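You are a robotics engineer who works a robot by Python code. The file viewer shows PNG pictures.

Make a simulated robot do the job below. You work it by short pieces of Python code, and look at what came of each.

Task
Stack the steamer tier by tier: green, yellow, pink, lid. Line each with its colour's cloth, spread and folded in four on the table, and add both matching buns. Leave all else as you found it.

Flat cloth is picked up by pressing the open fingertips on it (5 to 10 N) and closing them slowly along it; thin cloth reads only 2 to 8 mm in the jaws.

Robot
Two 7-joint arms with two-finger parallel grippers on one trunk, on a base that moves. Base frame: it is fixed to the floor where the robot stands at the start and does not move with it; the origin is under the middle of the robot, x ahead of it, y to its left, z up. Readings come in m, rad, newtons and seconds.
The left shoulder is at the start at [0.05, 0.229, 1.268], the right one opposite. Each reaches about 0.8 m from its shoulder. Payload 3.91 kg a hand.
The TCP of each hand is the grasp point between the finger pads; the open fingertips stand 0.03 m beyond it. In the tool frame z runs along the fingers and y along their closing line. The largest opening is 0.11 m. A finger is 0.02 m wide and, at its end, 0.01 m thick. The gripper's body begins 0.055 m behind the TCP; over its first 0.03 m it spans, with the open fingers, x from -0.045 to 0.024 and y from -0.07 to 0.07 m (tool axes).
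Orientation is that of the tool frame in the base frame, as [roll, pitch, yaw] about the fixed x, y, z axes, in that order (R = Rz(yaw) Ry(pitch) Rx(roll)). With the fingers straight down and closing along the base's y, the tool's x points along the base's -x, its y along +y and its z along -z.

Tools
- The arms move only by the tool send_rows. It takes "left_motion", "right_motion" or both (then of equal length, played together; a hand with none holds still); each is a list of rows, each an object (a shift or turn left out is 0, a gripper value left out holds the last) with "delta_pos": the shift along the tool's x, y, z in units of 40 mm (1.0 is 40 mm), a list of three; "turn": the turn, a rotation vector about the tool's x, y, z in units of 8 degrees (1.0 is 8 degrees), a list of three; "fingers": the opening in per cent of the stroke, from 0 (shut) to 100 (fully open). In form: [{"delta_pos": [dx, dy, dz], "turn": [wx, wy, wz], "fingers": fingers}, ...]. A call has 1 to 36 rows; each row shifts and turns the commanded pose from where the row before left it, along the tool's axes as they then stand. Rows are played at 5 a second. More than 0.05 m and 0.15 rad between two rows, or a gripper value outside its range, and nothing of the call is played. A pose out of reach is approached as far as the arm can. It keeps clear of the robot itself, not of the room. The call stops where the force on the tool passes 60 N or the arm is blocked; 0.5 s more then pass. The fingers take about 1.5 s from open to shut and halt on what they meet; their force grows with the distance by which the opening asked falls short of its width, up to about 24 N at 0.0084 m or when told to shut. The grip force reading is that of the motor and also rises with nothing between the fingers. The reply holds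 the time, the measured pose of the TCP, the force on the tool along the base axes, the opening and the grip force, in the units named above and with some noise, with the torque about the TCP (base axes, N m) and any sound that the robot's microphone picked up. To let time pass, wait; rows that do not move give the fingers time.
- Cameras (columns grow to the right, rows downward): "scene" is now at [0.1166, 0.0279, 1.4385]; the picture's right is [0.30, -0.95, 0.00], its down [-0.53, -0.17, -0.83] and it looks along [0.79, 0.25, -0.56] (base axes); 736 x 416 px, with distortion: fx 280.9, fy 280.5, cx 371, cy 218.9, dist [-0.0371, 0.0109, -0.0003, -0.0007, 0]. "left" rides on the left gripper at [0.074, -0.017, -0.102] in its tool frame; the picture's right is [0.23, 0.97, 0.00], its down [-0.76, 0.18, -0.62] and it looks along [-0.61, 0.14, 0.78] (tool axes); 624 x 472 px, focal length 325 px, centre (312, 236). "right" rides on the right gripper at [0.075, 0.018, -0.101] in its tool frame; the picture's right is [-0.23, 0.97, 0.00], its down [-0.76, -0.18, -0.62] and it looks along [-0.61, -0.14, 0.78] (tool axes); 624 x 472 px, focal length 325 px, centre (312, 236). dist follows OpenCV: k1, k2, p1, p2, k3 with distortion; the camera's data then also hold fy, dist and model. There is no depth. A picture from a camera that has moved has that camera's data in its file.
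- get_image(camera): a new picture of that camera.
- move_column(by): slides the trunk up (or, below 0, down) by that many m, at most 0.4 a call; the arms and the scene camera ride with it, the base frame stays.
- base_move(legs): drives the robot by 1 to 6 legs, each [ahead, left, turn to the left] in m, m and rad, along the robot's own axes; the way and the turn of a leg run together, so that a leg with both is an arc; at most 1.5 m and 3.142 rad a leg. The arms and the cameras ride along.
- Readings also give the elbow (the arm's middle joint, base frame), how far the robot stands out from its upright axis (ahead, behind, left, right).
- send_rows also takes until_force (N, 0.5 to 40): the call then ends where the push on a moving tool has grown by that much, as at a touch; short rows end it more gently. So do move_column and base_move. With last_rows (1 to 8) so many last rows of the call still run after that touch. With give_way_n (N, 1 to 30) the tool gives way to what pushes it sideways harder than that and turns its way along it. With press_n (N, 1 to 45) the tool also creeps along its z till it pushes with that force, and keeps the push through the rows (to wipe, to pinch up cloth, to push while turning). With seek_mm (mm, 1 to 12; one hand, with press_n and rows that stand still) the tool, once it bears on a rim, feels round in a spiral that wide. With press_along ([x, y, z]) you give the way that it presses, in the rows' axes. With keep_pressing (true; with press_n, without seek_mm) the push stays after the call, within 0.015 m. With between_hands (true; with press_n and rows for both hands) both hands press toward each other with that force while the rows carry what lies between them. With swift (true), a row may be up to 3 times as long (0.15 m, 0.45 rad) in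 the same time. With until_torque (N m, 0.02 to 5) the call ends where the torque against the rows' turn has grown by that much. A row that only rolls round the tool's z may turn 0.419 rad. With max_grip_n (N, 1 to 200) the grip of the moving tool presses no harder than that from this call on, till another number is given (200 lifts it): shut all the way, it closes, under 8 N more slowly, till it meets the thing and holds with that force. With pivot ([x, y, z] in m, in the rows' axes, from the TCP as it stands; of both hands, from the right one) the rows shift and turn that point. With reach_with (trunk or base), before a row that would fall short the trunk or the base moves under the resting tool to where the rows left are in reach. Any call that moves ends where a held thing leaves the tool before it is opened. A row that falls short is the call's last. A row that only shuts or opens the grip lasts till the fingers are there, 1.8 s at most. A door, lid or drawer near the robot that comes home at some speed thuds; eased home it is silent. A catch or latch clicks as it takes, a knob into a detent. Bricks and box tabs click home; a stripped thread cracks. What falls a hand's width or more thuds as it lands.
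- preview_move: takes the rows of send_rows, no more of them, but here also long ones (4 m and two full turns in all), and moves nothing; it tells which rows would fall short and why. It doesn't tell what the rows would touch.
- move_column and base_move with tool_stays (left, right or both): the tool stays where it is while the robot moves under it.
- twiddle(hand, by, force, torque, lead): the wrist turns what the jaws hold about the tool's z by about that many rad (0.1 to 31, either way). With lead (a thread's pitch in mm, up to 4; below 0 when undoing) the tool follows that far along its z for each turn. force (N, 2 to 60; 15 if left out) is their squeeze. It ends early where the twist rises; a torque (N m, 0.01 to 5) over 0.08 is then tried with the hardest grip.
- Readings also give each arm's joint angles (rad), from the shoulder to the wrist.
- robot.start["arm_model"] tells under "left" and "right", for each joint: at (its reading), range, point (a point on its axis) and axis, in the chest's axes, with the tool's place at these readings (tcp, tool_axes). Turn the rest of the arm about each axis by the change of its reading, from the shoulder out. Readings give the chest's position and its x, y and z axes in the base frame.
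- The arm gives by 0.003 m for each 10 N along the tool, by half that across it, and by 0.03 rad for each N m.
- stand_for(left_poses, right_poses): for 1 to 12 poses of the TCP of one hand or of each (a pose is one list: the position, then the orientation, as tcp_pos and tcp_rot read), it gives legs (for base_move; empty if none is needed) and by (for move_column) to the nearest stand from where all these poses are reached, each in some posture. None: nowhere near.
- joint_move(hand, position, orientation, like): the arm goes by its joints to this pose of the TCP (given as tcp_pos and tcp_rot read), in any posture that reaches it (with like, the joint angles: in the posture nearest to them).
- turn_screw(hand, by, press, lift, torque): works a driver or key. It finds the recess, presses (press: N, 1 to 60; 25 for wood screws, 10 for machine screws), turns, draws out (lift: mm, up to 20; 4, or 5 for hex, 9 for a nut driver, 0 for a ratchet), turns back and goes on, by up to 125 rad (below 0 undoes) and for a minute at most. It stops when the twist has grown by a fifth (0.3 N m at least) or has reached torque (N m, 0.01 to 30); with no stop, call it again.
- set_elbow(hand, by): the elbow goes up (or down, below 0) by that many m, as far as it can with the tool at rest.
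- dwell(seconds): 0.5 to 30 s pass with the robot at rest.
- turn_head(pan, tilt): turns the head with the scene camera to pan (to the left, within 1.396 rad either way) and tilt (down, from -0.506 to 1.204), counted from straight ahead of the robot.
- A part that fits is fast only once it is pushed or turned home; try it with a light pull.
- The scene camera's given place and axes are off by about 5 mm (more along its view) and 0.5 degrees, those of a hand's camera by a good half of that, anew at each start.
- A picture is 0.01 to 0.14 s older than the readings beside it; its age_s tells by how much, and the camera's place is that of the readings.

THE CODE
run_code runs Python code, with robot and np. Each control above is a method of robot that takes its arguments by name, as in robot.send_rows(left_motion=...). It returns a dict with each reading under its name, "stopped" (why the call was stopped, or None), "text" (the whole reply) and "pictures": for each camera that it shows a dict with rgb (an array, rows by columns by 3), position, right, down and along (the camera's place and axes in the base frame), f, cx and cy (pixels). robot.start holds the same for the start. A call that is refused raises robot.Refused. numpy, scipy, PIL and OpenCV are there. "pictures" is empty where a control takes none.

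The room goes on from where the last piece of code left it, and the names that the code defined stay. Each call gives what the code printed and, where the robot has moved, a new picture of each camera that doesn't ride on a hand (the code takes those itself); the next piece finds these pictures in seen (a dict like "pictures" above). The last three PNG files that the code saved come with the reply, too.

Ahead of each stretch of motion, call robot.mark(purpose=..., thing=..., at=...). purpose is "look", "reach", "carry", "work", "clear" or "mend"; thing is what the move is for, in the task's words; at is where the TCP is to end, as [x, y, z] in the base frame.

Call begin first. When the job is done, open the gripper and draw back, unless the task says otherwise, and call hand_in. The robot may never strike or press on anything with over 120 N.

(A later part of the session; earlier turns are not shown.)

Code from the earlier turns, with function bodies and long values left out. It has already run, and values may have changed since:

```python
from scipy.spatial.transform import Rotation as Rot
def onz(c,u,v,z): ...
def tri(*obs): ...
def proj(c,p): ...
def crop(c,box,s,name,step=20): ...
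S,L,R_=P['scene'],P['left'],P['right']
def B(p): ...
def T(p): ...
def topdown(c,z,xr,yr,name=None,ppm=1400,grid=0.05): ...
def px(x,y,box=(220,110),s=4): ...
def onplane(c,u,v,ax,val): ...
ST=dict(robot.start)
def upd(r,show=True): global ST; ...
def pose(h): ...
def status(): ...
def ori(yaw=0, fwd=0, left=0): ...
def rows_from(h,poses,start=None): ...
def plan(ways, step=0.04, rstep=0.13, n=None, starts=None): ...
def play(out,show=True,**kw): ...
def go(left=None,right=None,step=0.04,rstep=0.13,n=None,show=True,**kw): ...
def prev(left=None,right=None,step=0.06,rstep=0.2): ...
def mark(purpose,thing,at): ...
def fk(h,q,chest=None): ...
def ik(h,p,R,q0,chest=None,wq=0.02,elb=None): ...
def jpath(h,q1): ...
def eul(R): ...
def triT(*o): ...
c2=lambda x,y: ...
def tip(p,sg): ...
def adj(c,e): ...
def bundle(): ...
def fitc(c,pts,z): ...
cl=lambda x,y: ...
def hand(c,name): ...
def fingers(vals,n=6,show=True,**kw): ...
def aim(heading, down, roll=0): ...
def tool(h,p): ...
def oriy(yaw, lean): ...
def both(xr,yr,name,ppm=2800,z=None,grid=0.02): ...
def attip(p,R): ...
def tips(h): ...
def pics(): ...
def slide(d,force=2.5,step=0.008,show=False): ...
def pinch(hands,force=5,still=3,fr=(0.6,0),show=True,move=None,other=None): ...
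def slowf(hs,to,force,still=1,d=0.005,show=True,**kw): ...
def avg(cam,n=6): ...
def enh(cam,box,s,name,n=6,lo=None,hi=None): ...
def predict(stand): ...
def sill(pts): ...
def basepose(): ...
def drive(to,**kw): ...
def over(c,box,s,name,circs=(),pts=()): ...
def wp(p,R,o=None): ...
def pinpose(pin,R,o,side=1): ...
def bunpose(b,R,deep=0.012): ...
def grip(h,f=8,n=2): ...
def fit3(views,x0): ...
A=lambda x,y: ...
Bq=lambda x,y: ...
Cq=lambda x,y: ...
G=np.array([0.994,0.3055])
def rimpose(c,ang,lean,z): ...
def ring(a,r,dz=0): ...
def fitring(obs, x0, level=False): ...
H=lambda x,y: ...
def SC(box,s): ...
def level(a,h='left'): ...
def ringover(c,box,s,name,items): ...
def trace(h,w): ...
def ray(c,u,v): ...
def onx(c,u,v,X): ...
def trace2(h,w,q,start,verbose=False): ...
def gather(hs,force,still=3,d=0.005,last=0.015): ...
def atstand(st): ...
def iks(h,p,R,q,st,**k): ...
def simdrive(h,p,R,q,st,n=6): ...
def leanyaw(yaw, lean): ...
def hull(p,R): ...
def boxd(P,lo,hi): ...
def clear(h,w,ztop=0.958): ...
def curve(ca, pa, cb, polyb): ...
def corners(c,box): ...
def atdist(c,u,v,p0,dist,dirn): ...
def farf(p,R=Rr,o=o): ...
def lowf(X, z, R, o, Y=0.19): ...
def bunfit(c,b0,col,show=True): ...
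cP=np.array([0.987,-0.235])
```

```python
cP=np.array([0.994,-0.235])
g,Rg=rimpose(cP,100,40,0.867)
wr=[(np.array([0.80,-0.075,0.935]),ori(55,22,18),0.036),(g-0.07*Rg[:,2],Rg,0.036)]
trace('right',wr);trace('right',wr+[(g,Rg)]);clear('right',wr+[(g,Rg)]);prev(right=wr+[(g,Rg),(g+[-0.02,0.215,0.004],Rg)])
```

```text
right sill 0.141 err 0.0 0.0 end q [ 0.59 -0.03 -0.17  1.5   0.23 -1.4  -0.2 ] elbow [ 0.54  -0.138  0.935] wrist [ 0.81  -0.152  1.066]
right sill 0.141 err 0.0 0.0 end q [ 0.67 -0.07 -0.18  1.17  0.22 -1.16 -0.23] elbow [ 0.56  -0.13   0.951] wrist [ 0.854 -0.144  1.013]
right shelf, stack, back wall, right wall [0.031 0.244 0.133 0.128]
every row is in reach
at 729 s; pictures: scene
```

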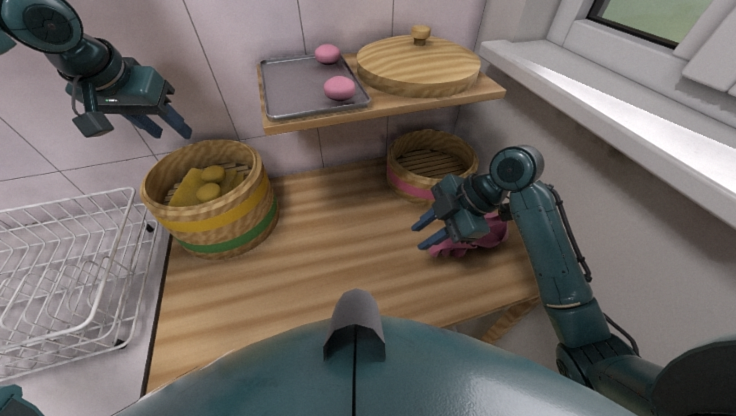

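```python
g,Rg=rimpose(cP,100,43,0.867)
wr=[(np.array([0.80,-0.075,0.935]),ori(55,24,18),0.036),(g-0.07*Rg[:,2],Rg,0.036)]
mark('reach','pink tier',g)
go(right=wr,step=0.035)
pics()
it=[(np.r_[cP,0.884,0,0],0.106,0,'blue'),(np.r_[cP,0.884,0,0],0.1215,-0.011,'red')]
ringover(R_,(0,0,624,320),2.4,'r.png',it);ringover(S,(370,115,500,220),8,'s.png',it)
```

```text
["right joints allow a turn about the tool's z of: [1.571, -4.712]", 'stops so far: 1']
t 731.5 stopped None base [0.3602 0.1314] -0.249 chest z 1.1815
  left [0.9683 0.3143 1.08  ] z [ 0.38 -0.14 -0.91] y [ 0.32  0.95 -0.01] open 0.0438 gf 0.0 F [ 0.2 -0.3  0.6] elb [0.683 0.553 1.249] q [ 2.02  1.04 -1.94  1.69  1.58 -1.21  0.56]
  right [ 0.9277 -0.1321  0.9184] z [ 0.67  0.12 -0.73] y [-0.18  0.98 -0.  ] open 0.0359 gf 0.1 F [-0.4 -0.   0.1] elb [ 0.527 -0.163  0.931] q [ 0.57  0.06 -0.26  1.54  0.31 -1.32 -0.12]
at 731 s; pictures: scene, r.png, s.png
```

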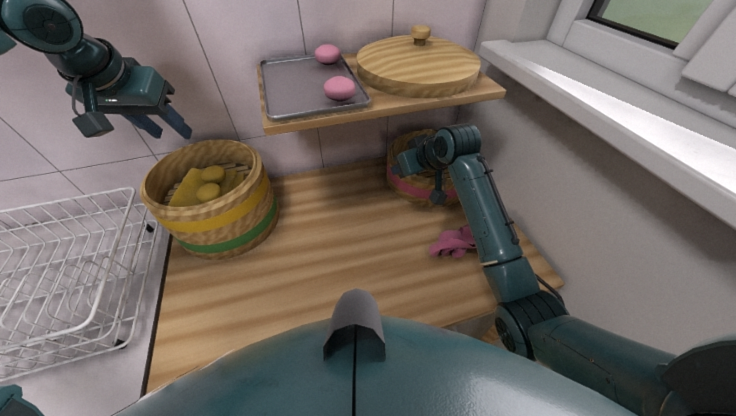

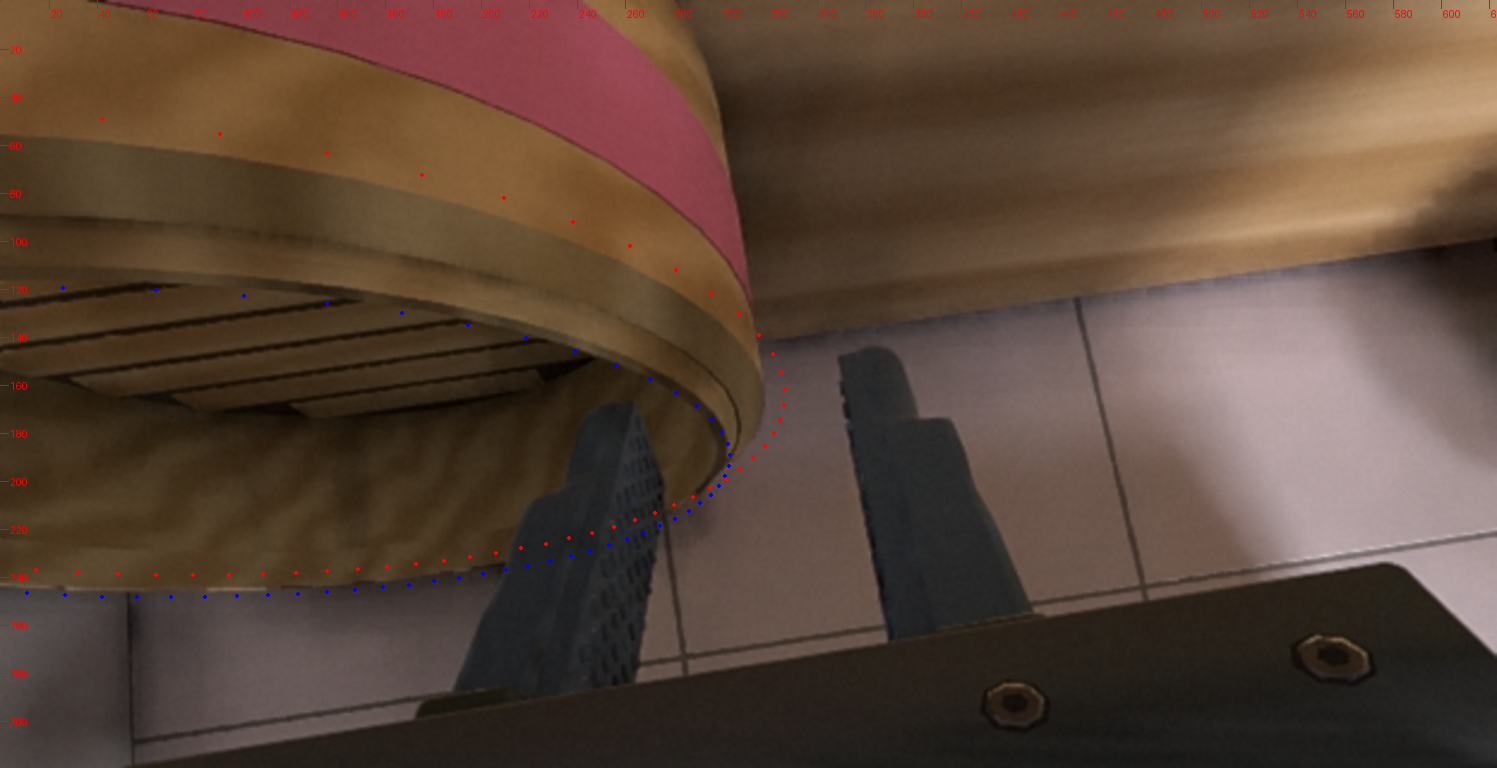

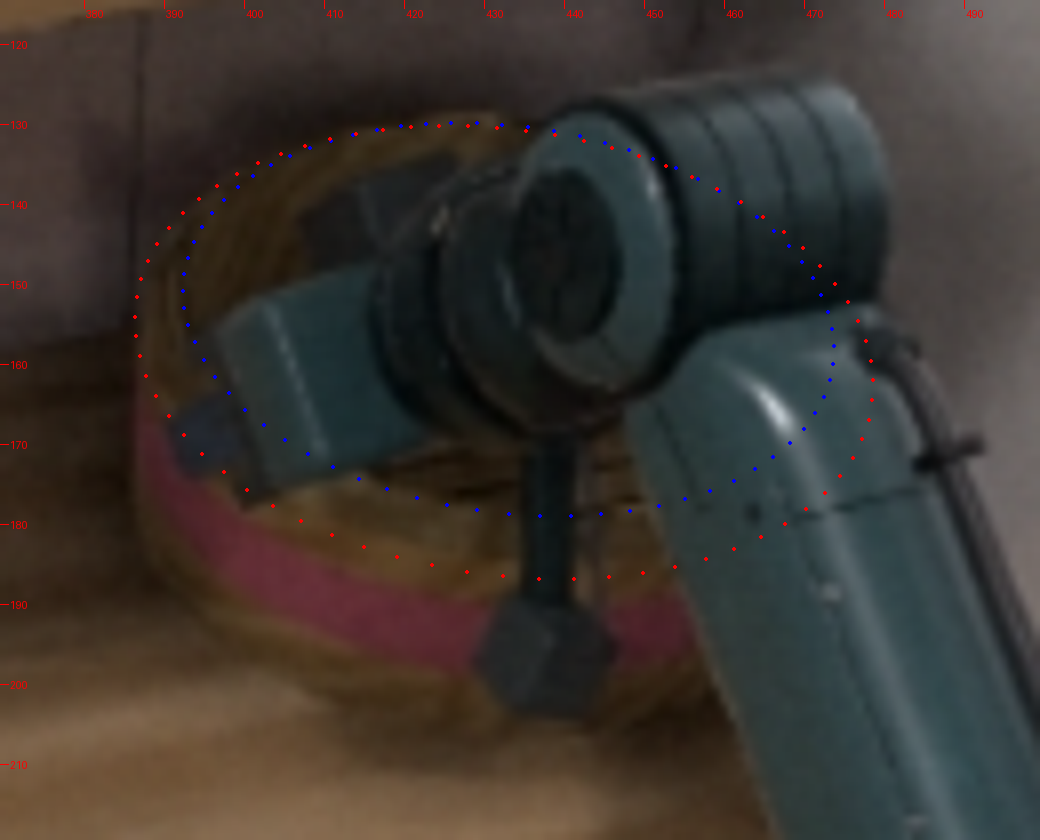

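```python
g=g+[0,-0.002,0]
r=go(right=[(g,Rg,0.036)],step=0.025,show=False)
r=grip('right',200,2)
if 0.008<ST['right_opening']<0.022:
    g2=g+[-0.02,0.215,0.002]
    mark('carry','pink tier',g2)
    go(right=[(g+[-0.012,0.05,0.003],Rg),(g2,Rg)],step=0.028)
pics()
hand(R_,'r.png')
```

```text
["right joints allow a turn about the tool's z of: [1.571, -4.538]", 'stops so far: 1']
t 734.2 stopped None base [0.3601 0.1314] -0.249 chest z 1.1815
  left [0.9681 0.3143 1.0801] z [ 0.38 -0.14 -0.91] y [ 0.32  0.95 -0.01] open 0.0438 gf 0.0 F [-0.  -0.2  0.6] elb [0.683 0.553 1.249] q [ 2.02  1.04 -1.94  1.69  1.58 -1.21  0.56]
  right [ 0.9735 -0.1241  0.867 ] z [ 0.67  0.12 -0.73] y [-0.17  0.99  0.  ] open 0.018 gf 23.6 F [-2.2  0.4  1.3] elb [ 0.551 -0.15   0.947] q [ 0.65  0.   -0.28  1.21  0.3  -1.09 -0.16]
["right joints allow a turn about the tool's z of: [0.698, -4.712]", 'stops so far: 1']
t 736.4 stopped None base [0.3602 0.1314] -0.249 chest z 1.1817
  left [0.9683 0.3144 1.0796] z [ 0.38 -0.14 -0.91] y [ 0.32  0.95 -0.01] open 0.0438 gf 0.1 F [ 0.2 -0.2  0.9] elb [0.682 0.553 1.25 ] q [ 2.02  1.04 -1.94  1.69  1.58 -1.21  0.56]
  right [0.9544 0.0898 0.8681] z [ 0.67  0.12 -0.73] y [-0.18  0.98 -0.  ] open 0.0178 gf 24.4 F [-1.3 -0.8  0. ] elb [ 0.562 -0.066  0.955] q [ 0.66 -0.24 -0.67  1.16  0.   -1.1   0.34]
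at 736 s; pictures: scene, r.png
```

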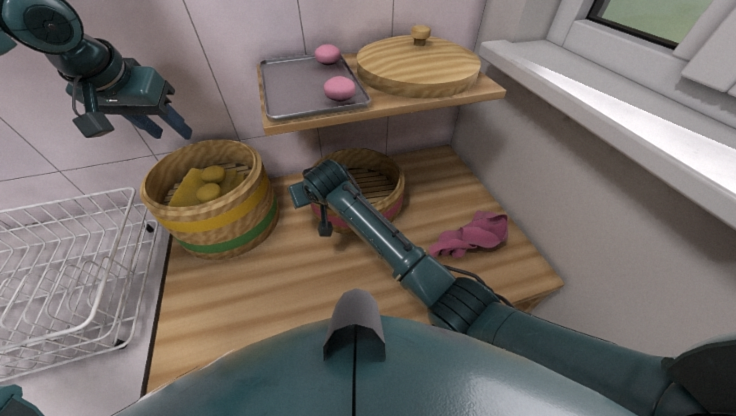

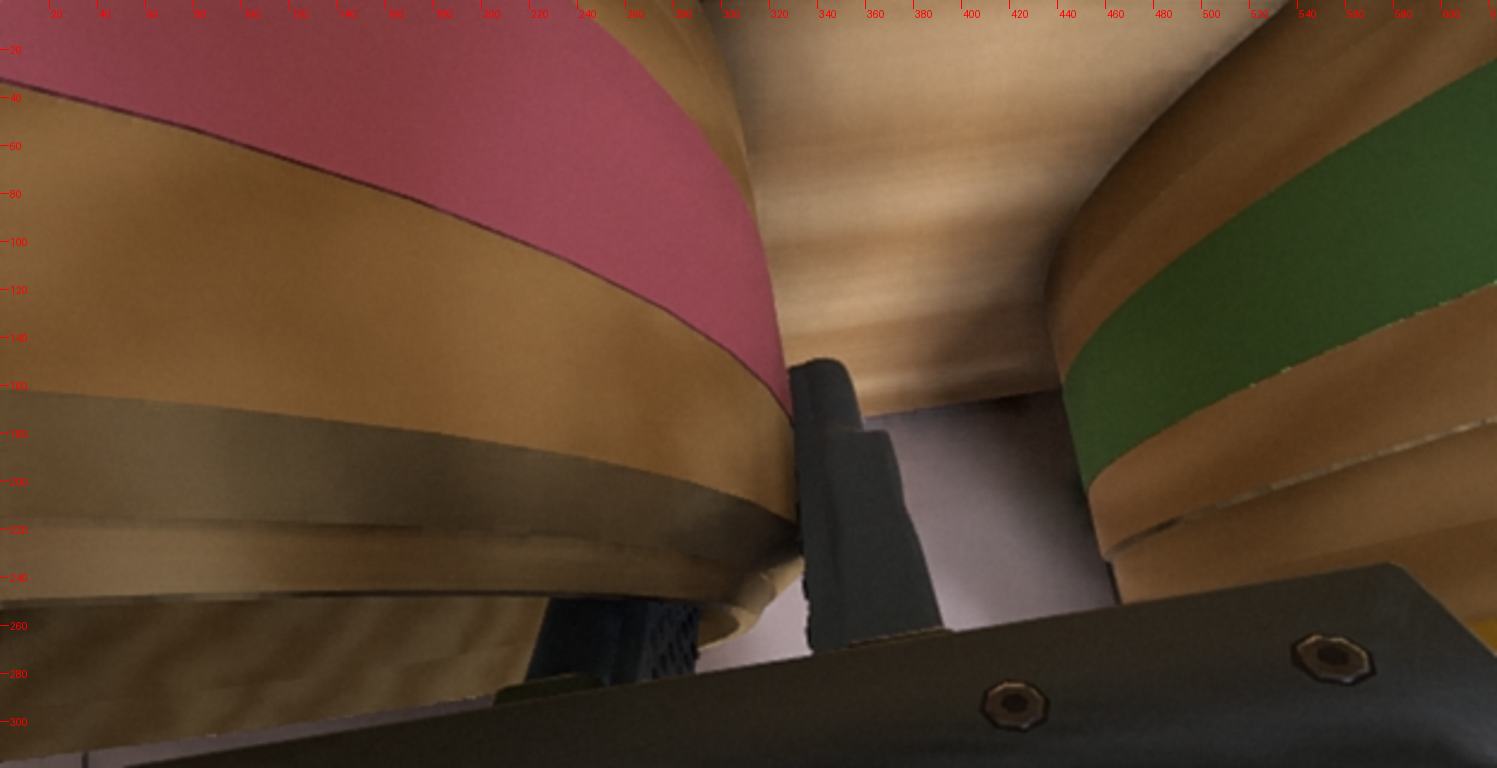

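```python
cP=np.array([0.974,-0.021])
mark('clear','pink tier',(0.74,-0.10,0.915))
upd(robot.send_rows(right_motion=[{'fingers':0.036/0.11*100}]),False)
p,R=pose('right')
gl,Rgl=rimpose(cP,100,42,0.867)
wr=[(p-0.075*R[:,2],R,0.036),(np.array([0.82,0.0,0.94]),ori(40,28,12),0.036),(np.array([0.765,-0.075,0.925]),ori(75,16,25),0.036),(np.array([0.74,-0.10,0.915]),ori(90,12,30),0.03)]
wl=[(np.array([0.95,0.31,1.08]),oriy(-17,25),0.04),(np.array([0.88,0.28,1.06]),oriy(-8,32),0.036),(np.array([0.85,0.18,0.98]),oriy(4,40),0.036),(gl-0.075*Rgl[:,2],Rgl,0.036)]
trace('right',wr);trace('left',wl);clear('left',wl);clear('right',wr);prev(left=wl,right=wr)
PP=plan({'left':wl,'right':wr})
print([round(float(np.min(np.linalg.norm(np.vstack([hull(*a[:2]),a[0]-0.19*a[1][:,2]])[:,None]-np.vstack([hull(*b[:2]),b[0]-0.19*b[1][:,2]])[None],axis=2))),3) for a,b in zip(PP['left'],PP['right'])])
```

```text
right sill 0.117 err 0.0 0.0 end q [ 0.43  0.51 -0.4   1.95  1.13 -1.68 -1.09] elbow [ 0.446 -0.275  0.941] wrist [ 0.702 -0.194  1.076]
left sill 0.388 err 0.0 0.0 end q [ 1.59  0.3  -1.97  1.68  0.83 -1.43  2.01] elbow [0.776 0.337 1.18 ] wrist [0.78  0.06  1.064]
left shelf, stack, back wall, right wall [0.036 0.057 0.133 0.367]
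right shelf, stack, back wall, right wall [0.038 0.046 0.158 0.124]
every row is in reach
[0.178, 0.161, 0.163, 0.17, 0.18, 0.19, 0.2, 0.2, 0.194, 0.185, 0.175, 0.159, 0.137, 0.119, 0.11]
at 737 s; pictures: scene
```

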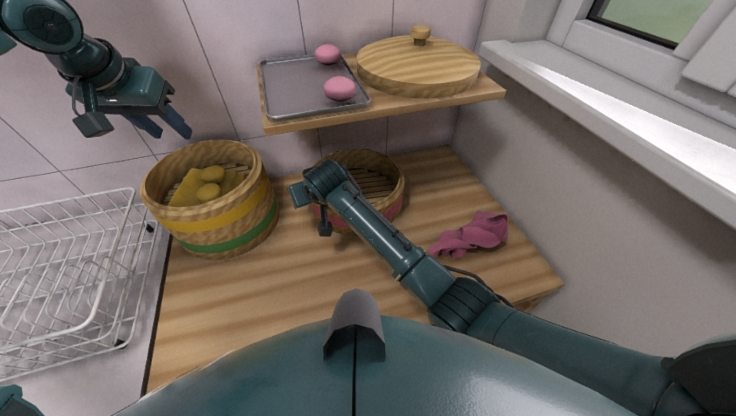

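```python
for e in [(np.array([0.79,-0.10,0.925]),ori(55,22,18),0.03),(np.array([0.79,-0.11,0.92]),ori(35,25,10),0.03),(np.array([0.78,-0.10,0.915]),ori(70,16,18),0.03)]:
    wr=[(p-0.075*R[:,2],R,0.036),(np.array([0.85,0.03,0.935]),ori(20,35,10),0.036),(np.array([0.81,-0.05,0.93]),ori(35,27,13),0.036),e]
    trace('right',wr)
```

```text
right sill 0.145 err 0.0 0.0 end q [ 0.5   0.37 -0.43  1.93  0.78 -1.7  -0.52] elbow [ 0.479 -0.243  0.934] wrist [ 0.72  -0.157  1.092]
right sill 0.159 err 0.0 0.0 end q [ 0.46  0.33 -0.42  1.97  0.58 -1.74 -0.22] elbow [ 0.474 -0.228  0.924] wrist [ 0.71  -0.142  1.089]
right sill 0.135 err 0.0 0.0 end q [ 0.54  0.41 -0.48  1.89  0.86 -1.73 -0.74] elbow [ 0.483 -0.255  0.944] wrist [ 0.729 -0.158  1.088]
at 737 s; pictures: none, as the robot has not moved
```

```python
e=(np.array([0.80,-0.10,0.925]),ori(35,27,10),0.03)
wr=[(p-0.075*R[:,2],R,0.036),(np.array([0.85,0.02,0.935]),ori(18,36,6),0.036),(np.array([0.812,-0.065,0.93]),ori(30,29,9),0.036),e]
trace('right',wr);clear('right',wr)
PP=plan({'left':wl,'right':wr})
print([round(float(np.min(np.linalg.norm(np.vstack([hull(*a[:2]),a[0]-0.19*a[1][:,2]])[:,None]-np.vstack([hull(*b[:2]),b[0]-0.19*b[1][:,2]])[None],axis=2))),3) for a,b in zip(PP['left'],PP['right'])])
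mark('reach','pink tier',gl)
go(left=wl,right=wr)
pics()
it=[(np.r_[cP,0.884,0,0],0.106,0,'blue'),(np.r_[cP,0.884,0,0],0.1215,-0.011,'red')]
ringover(L,(0,0,624,320),2.4,'l.png',it)
```

```text
right sill 0.163 err 0.0 0.0 end q [ 0.47  0.3  -0.44  1.96  0.54 -1.72 -0.21] elbow [ 0.481 -0.22   0.924] wrist [ 0.714 -0.132  1.092]
right shelf, stack, back wall, right wall [0.04  0.046 0.158 0.166]
[0.178, 0.162, 0.157, 0.153, 0.151, 0.146, 0.134, 0.116, 0.102, 0.083, 0.073, 0.061]
["left joints allow a turn about the tool's z of: [5.236, -2.269]", "right joints allow a turn about the tool's z of: [1.571, -3.316]", 'stops so far: 1']
t 740.1 stopped None base [0.3601 0.1314] -0.249 chest z 1.1797
  left [0.9046 0.0825 0.922 ] z [ 0.66  0.12 -0.74] y [-0.18  0.98  0.  ] open 0.0348 gf 0.0 F [ 0.5 -0.   1.4] elb [0.776 0.334 1.186] q [ 1.62  0.28 -2.    1.68  0.86 -1.41  2.02]
  right [ 0.7992 -0.0997  0.9246] z [ 0.46  0.16 -0.87] y [-0.54  0.83 -0.13] open 0.0298 gf 0.0 F [-0.2  0.4  0.3] elb [ 0.481 -0.22   0.921] q [ 0.47  0.29 -0.44  1.97  0.53 -1.72 -0.21]
at 740 s; pictures: scene, l.png
```

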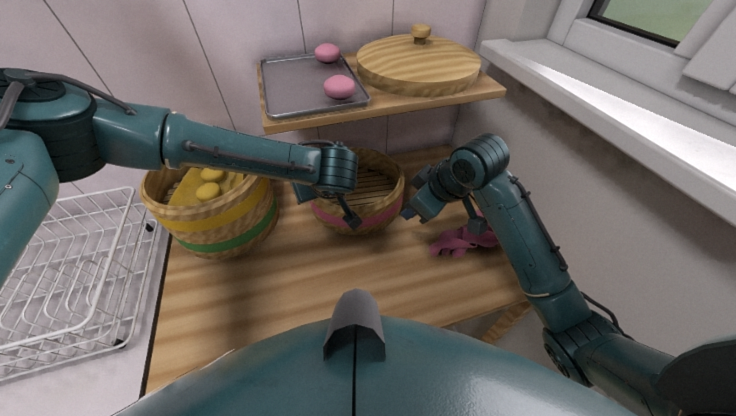

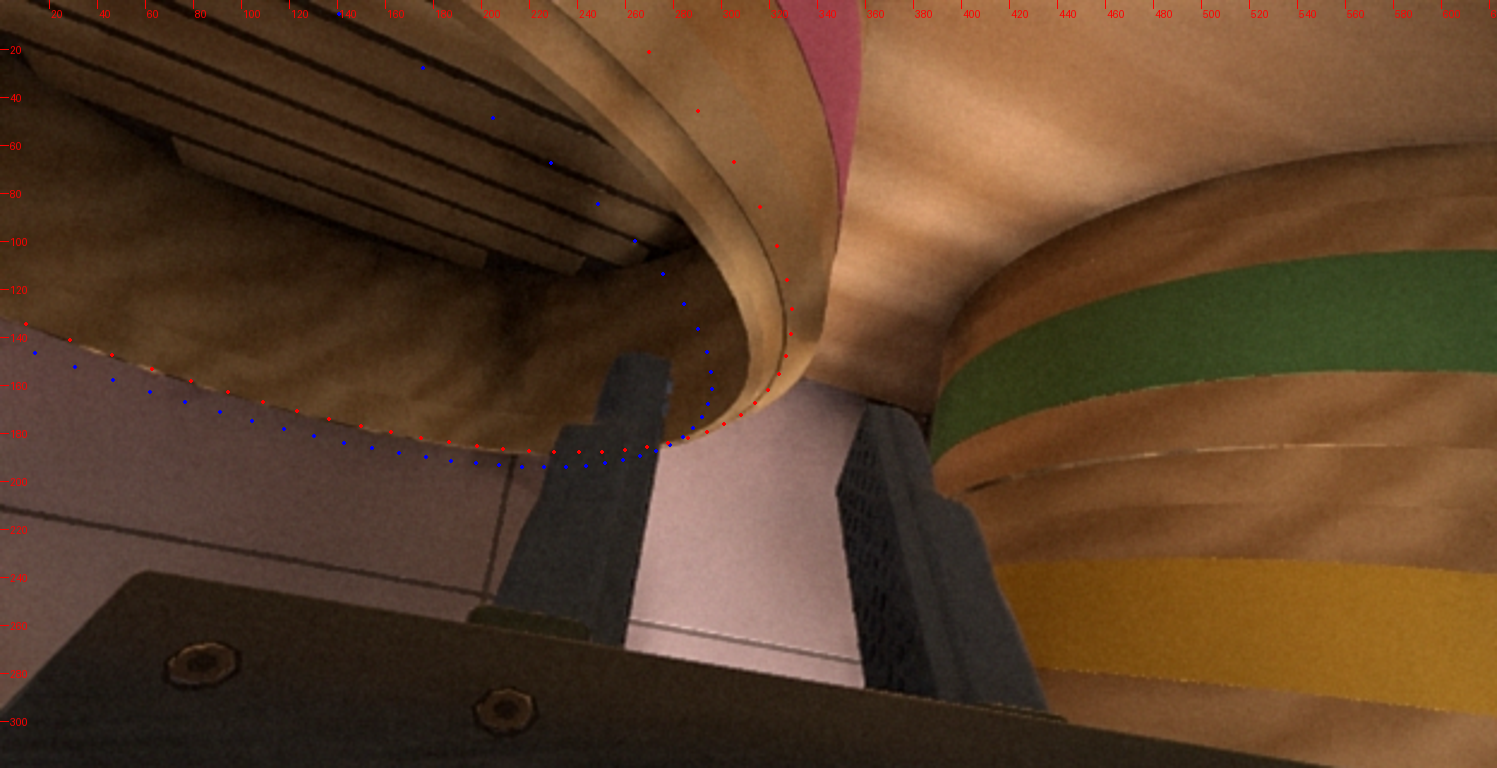

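```python
inner=[(192,0),(220,28),(250,57),(280,88),(300,115),(311,145),(308,163),(295,177),(250,189),(200,187),(150,177),(100,163),(50,148),(10,135)]
x,res=fitring([(L,inner,0.106,0,1)],np.r_[cP,0.884],level=True);print(x,res)
x2,res=fitring([(L,inner[:8],0.106,0,1),(L,inner[8:],0.109,0,0.5)],np.r_[cP,0.884],level=True);print(x2,res)
ringover(L,(0,0,624,320),2.4,'l.png',[(np.r_[x2,0,0],0.106,0,'blue'),(np.r_[x2,0,0],0.1215,-0.011,'red')])
ringover(S,(295,130,420,245),8,'s.png',[(np.r_[x2,0,0],0.106,0,'blue'),(np.r_[x2,0,0],0.1215,-0.011,'red')])
```

```text
[ 0.9728 -0.014   0.8779] [ 1.9 -0.1 -1.1 -1.1 -0.8 -0.1  0.5  0.7  0.7  0.4 -0.9 -1.9 -0.6  1.3]
[ 0.9737 -0.0138  0.8774] [ 2.  -0.1 -1.1 -1.2 -0.8 -0.1  0.6  0.9 -0.1 -0.1 -0.7 -1.2 -0.6  0.4]
at 740 s; pictures: l.png, s.png
```

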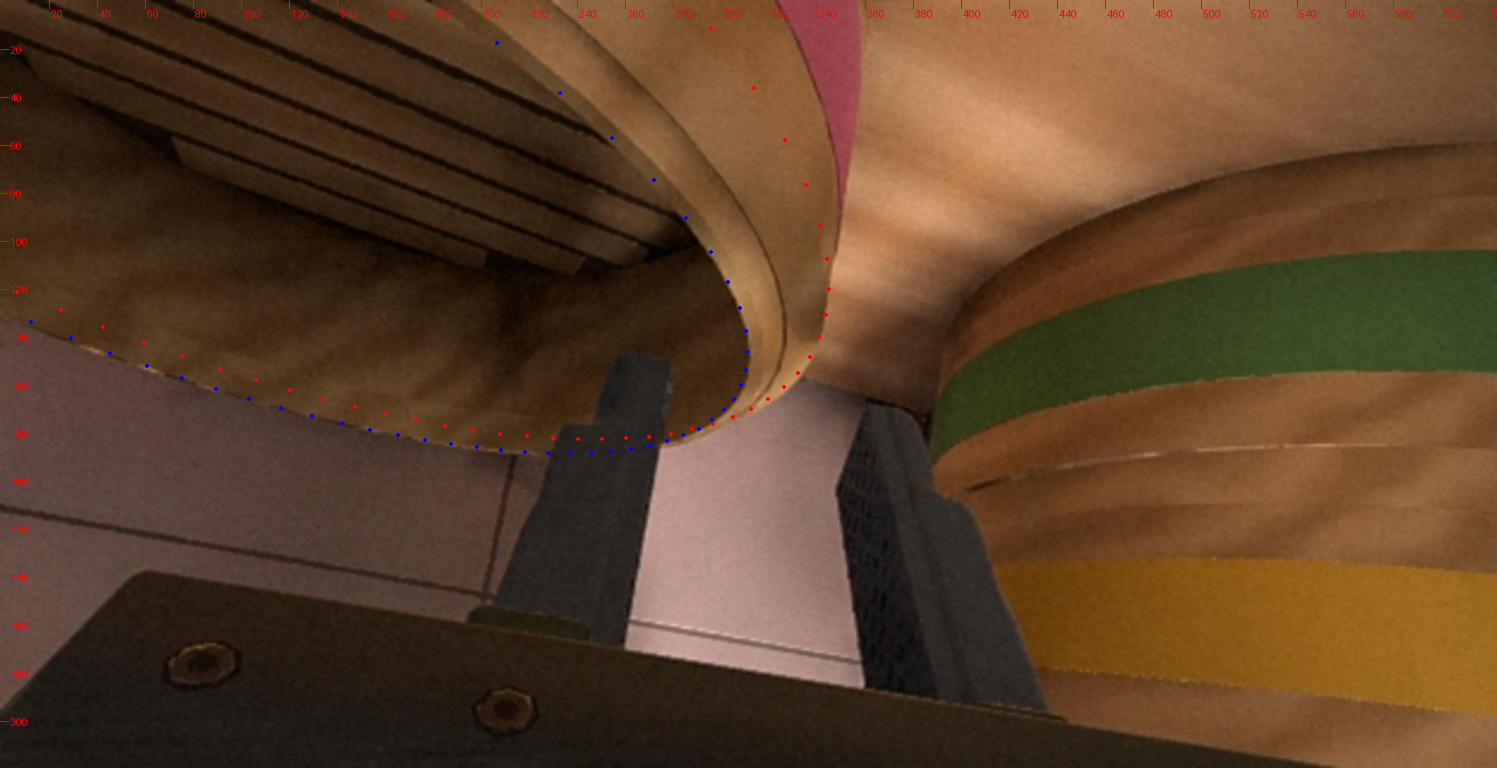

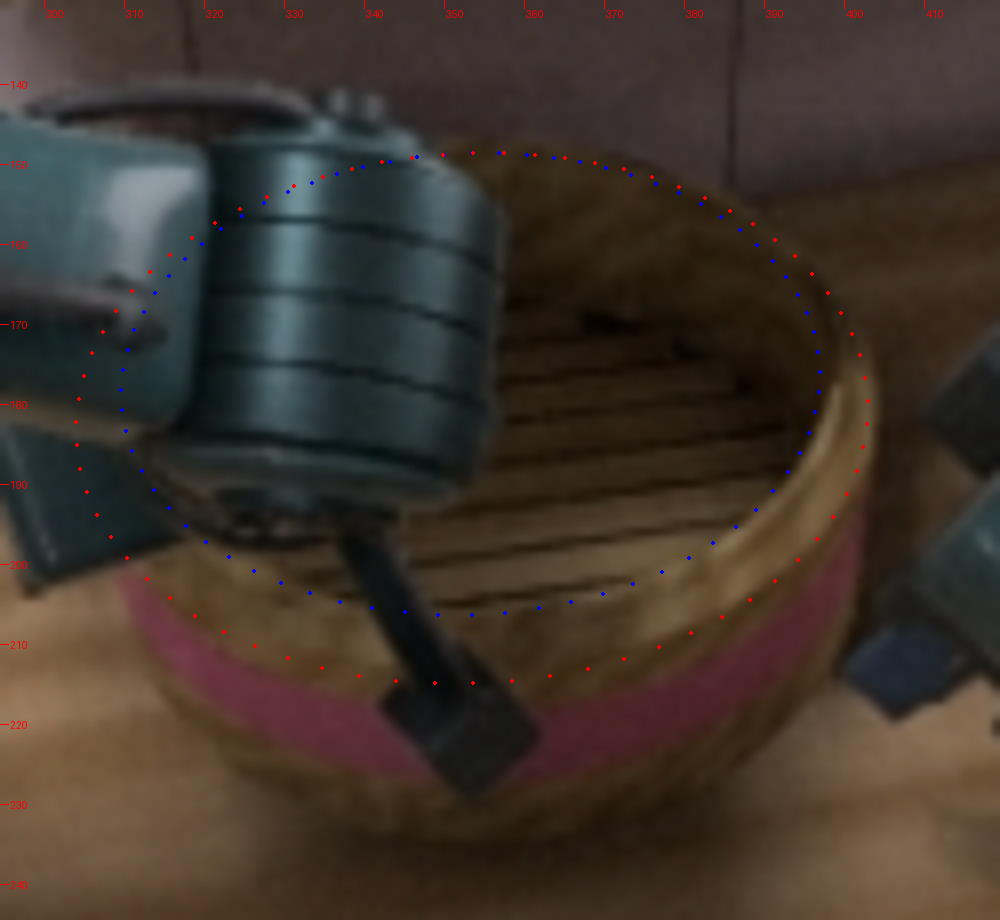

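```python
cP=x2[:2].copy()
gl,Rgl=rimpose(cP,100,42,0.867)
mark('reach','pink tier',gl)
go(left=[(gl-0.04*Rgl[:,2],Rgl,0.036),(gl,Rgl,0.036)],step=0.025,show=False)
grip('left',200,2)
Rc=Rot.from_rotvec(np.radians([2.2,-3.9,0])).inv().as_matrix()@Rgl
wl=[(gl+[-0.02,0.01,0.03],Rot.from_rotvec(np.radians([1.1,-2,0])).inv().as_matrix()@Rgl),(gl+[-0.075,0.045,0.065],Rc)]
trace('left',wl);clear('left',wl)
if 0.010<ST['left_opening']<0.022:
    mark('carry','pink tier',(0.974,0.417,1.017))
    go(left=wl,step=0.025)
pics()
a0=np.r_[cP+[-0.075,0.045],0.878+0.065,0,0]
it=[(a0,0.106,0,'blue'),(a0,0.1215,-0.011,'red')]
ringover(L,(0,0,624,320),2.4,'l.png',it);ringover(S,(260,130,420,270),7,'s.png',it)
```

```text
["left joints allow a turn about the tool's z of: [5.236, -2.269]", 'stops so far: 1']
t 742.5 stopped None base [0.3602 0.1314] -0.249 chest z 1.1832
  left [0.9536 0.0975 0.8678] z [ 0.66  0.12 -0.74] y [-0.17  0.99  0.  ] open 0.0172 gf 23.7 F [ 0.9 -1.4  2.8] elb [0.775 0.333 1.154] q [ 1.51  0.28 -2.05  1.46  0.78 -1.23  1.95]
  right [ 0.7993 -0.0998  0.9246] z [ 0.46  0.16 -0.87] y [-0.54  0.83 -0.13] open 0.0298 gf 0.1 F [-0.3 -0.  -0.1] elb [ 0.479 -0.22   0.924] q [ 0.46  0.3  -0.44  1.96  0.53 -1.71 -0.22]
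left sill 0.413 err 0.0 0.0 end q [ 1.66  0.51 -2.01  1.93  0.86 -1.39  2.04] elbow [0.77  0.403 1.201] wrist [0.764 0.126 1.082]
left shelf, stack, back wall, right wall [0.036 0.036 0.157 0.384]
["left joints allow a turn about the tool's z of: [5.411, -2.269]", 'stops so far: 1']
t 744.2 stopped None base [0.3602 0.1314] -0.249 chest z 1.1826
  left [0.8786 0.1436 0.9309] z [ 0.61  0.09 -0.79] y [-0.17  0.98 -0.02] open 0.017 gf 24.2 F [ 0.6 -0.5 -1.3] elb [0.77  0.403 1.197] q [ 1.65  0.51 -2.01  1.93  0.84 -1.41  2.04]
  right [ 0.7996 -0.0998  0.9245] z [ 0.46  0.16 -0.87] y [-0.54  0.83 -0.13] open 0.0298 gf 0.1 F [-0.5  0.1  0.2] elb [ 0.479 -0.219  0.923] q [ 0.47  0.29 -0.44  1.96  0.53 -1.71 -0.22]
at 744 s; pictures: scene, l.png, s.png
```

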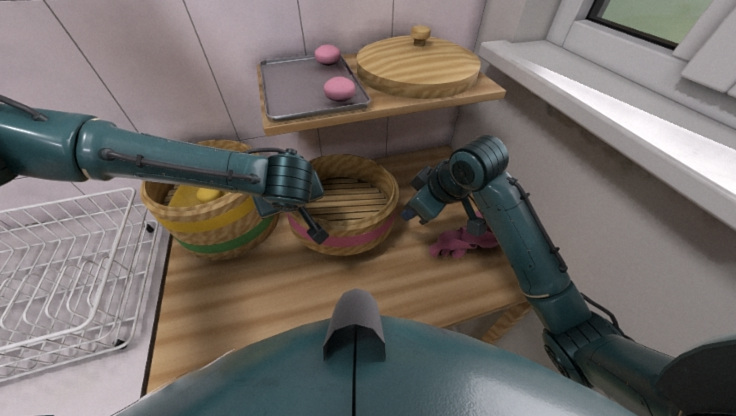

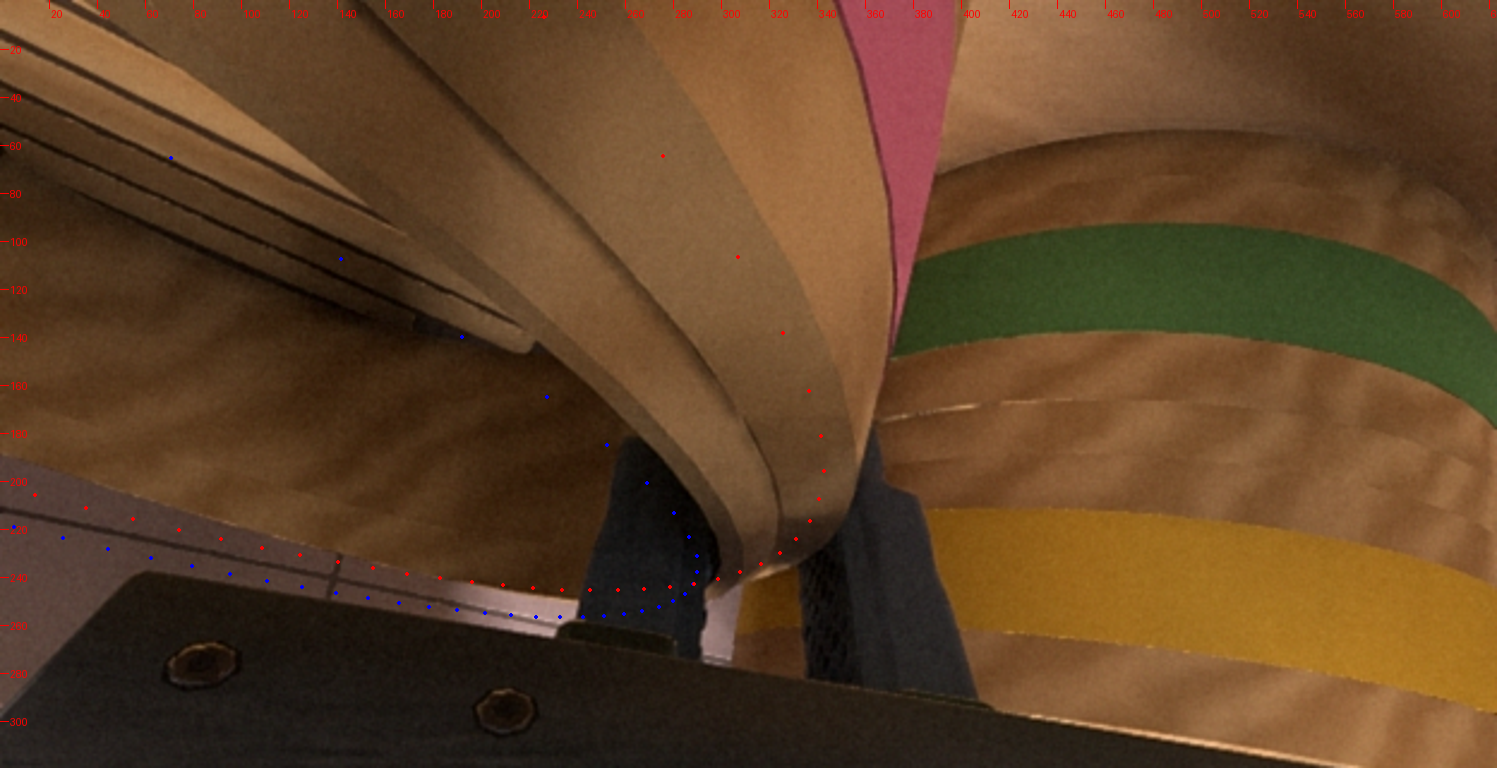

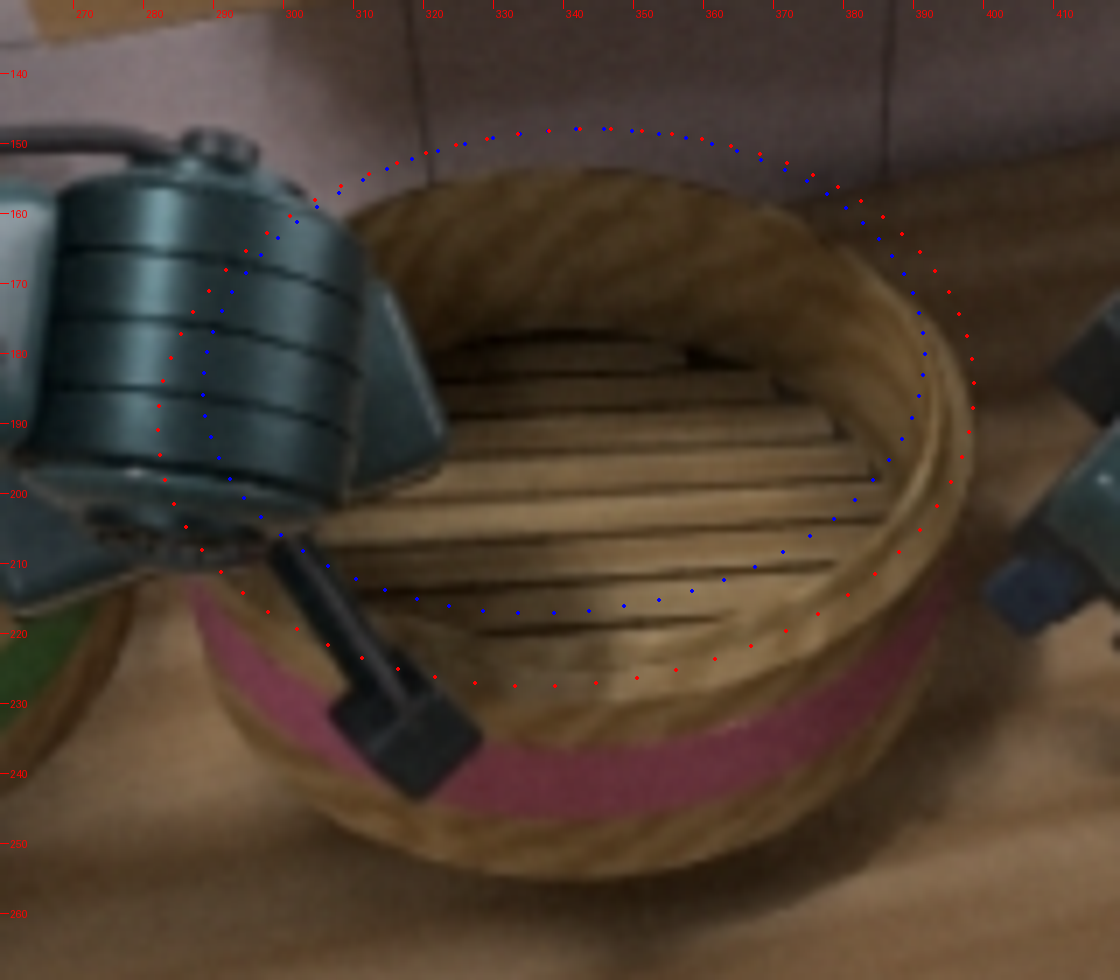

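```python
obs=[(S,[(325,220),(345,222.5),(365,218),(380,209),(389,198),(392,188)],0.106,0,0.6),
(S,[(315,158),(330,154.5),(345,153.5),(360,155.5),(372,160.5)],0.110,0,0.6),
(S,[(292,234),(305,246),(325,254),(345,255),(365,250),(382,239)],0.1205,-0.082,0.5),
(L,[(40,0),(100,45),(160,90),(222,141),(260,172),(290,205),(299,232)],0.105,-0.002,1),
(L,[(0,189),(60,208),(130,229),(190,243),(240,250)],0.109,0,0.7)]
a,res=fitring(obs,a0);print(a,np.degrees(a[3:]),res)
it=[(a,0.106,0,'blue'),(a,0.1215,-0.011,'red'),(a,0.1205,-0.082,'lime')]
ringover(L,(0,0,624,320),2.4,'l.png',it);ringover(S,(260,130,420,270),7,'s.png',it)
Rl,off=level(a);print(off,Rl.round(2))
```

```text
[0.8898 0.0327 0.936  0.0753 0.0443] [4.3167 2.5369] [ 0.5  1.9  1.3  0.1 -0.4  0.1  0.2  0.4  1.2  1.5  0.4  0.6  0.6  0.9
  0.6 -0.2 -1.1 -0.1 -0.4 -0.5 -0.7 -0.2  0.1  0.  -0.7 -0.5  0.  -0.3
 -1. ]
[ 0.0108 -0.1101  0.014 ] [[-0.74 -0.17  0.65]
 [-0.2   0.98  0.03]
 [-0.64 -0.11 -0.76]]
at 744 s; pictures: l.png, s.png
```

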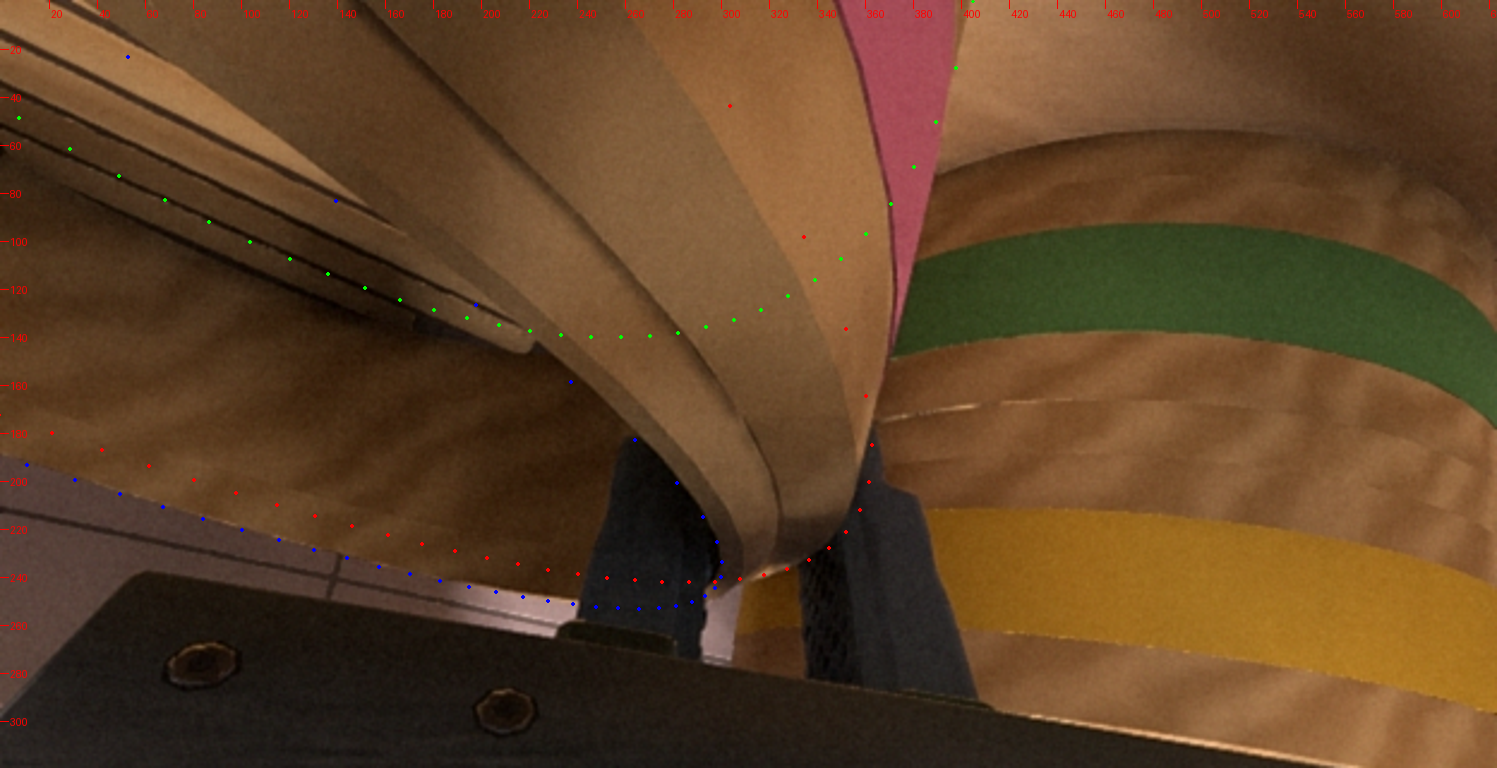

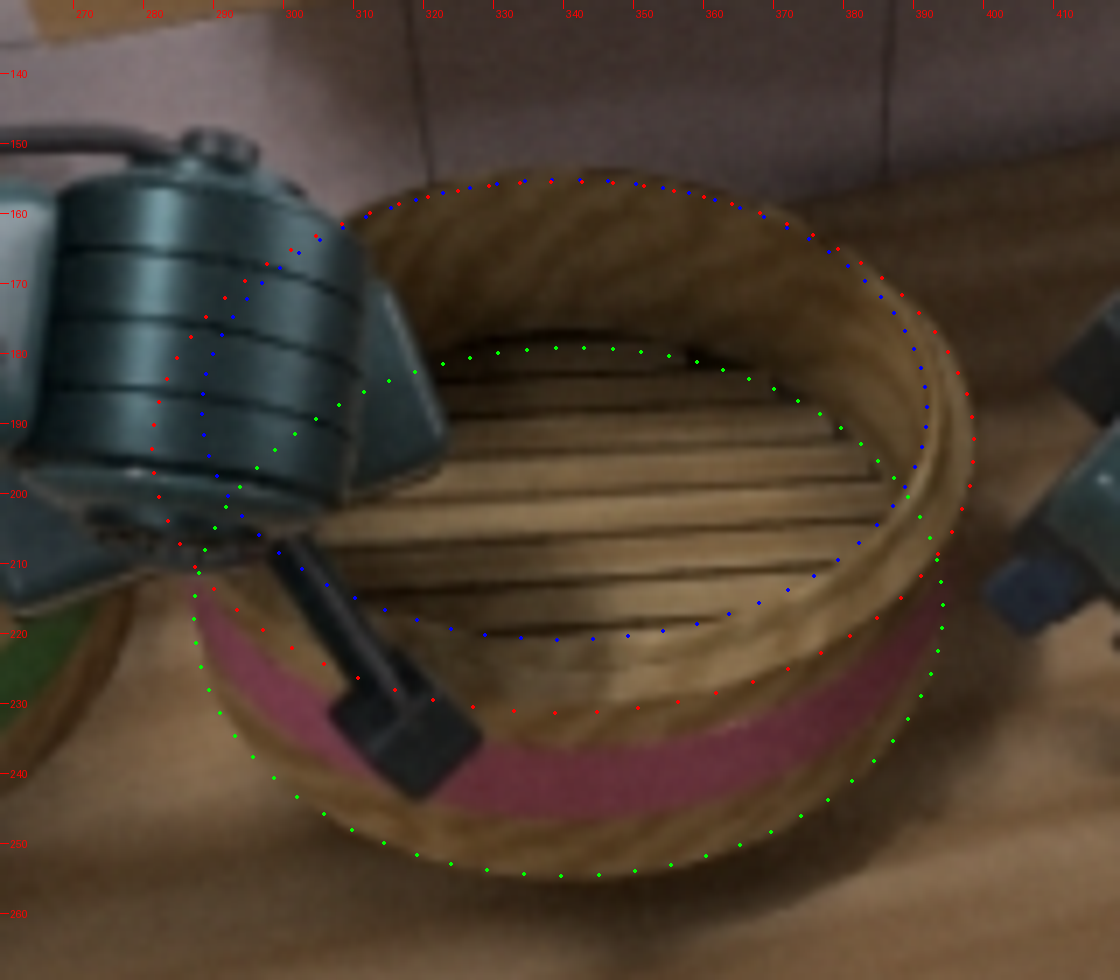

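```python
def tierwp(x,y,z): return (np.array([x-off[0],y-off[1],z]),Rl)
wl=[tierwp(0.865,0.05,0.985),tierwp(0.85,0.06,1.04)]
wl2=[tierwp(0.86,0.16,1.041),tierwp(0.92,0.26,1.042),tierwp(G[0],G[1],1.042)]
trace('left',wl+wl2);clear('left',wl+wl2);prev(left=wl+wl2)
go(left=wl,step=0.03)
pics()
p,_=pose('left');a1=np.r_[p+off,0,0]
it=[(a1,0.106,0,'blue'),(a1,0.1215,-0.011,'red'),(a1,0.1205,-0.082,'lime')]
ringover(L,(0,0,624,320),2.4,'l.png',it);ringover(S,(230,100,420,250),6,'s.png',it)
```

```text
left sill 0.465 err 0.0 0.0 end q [ 1.93  1.31 -1.97  1.84  1.07 -1.04  1.16] elbow [0.631 0.603 1.21 ] wrist [0.86  0.41  1.187]
left shelf, stack, back wall, right wall [0.026 0.057 0.124 0.434]
every row is in reach
["left joints allow a turn about the tool's z of: [5.236, -1.396]", 'stops so far: 1']
t 745.7 stopped None base [0.3602 0.1314] -0.249 chest z 1.1815
  left [0.8399 0.1707 1.0405] z [ 0.64  0.03 -0.76] y [-0.18  0.98 -0.11] open 0.017 gf 24.3 F [ 0.4 -0.3 -1.6] elb [0.744 0.456 1.254] q [ 1.89  0.68 -1.89  2.22  1.02 -1.52  2.05]
  right [ 0.7995 -0.0998  0.9245] z [ 0.46  0.16 -0.87] y [-0.54  0.83 -0.13] open 0.0298 gf 0.0 F [-0.4 -0.   0.3] elb [ 0.48  -0.22   0.923] q [ 0.47  0.29 -0.44  1.96  0.53 -1.72 -0.21]
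at 746 s; pictures: scene, l.png, s.png
```

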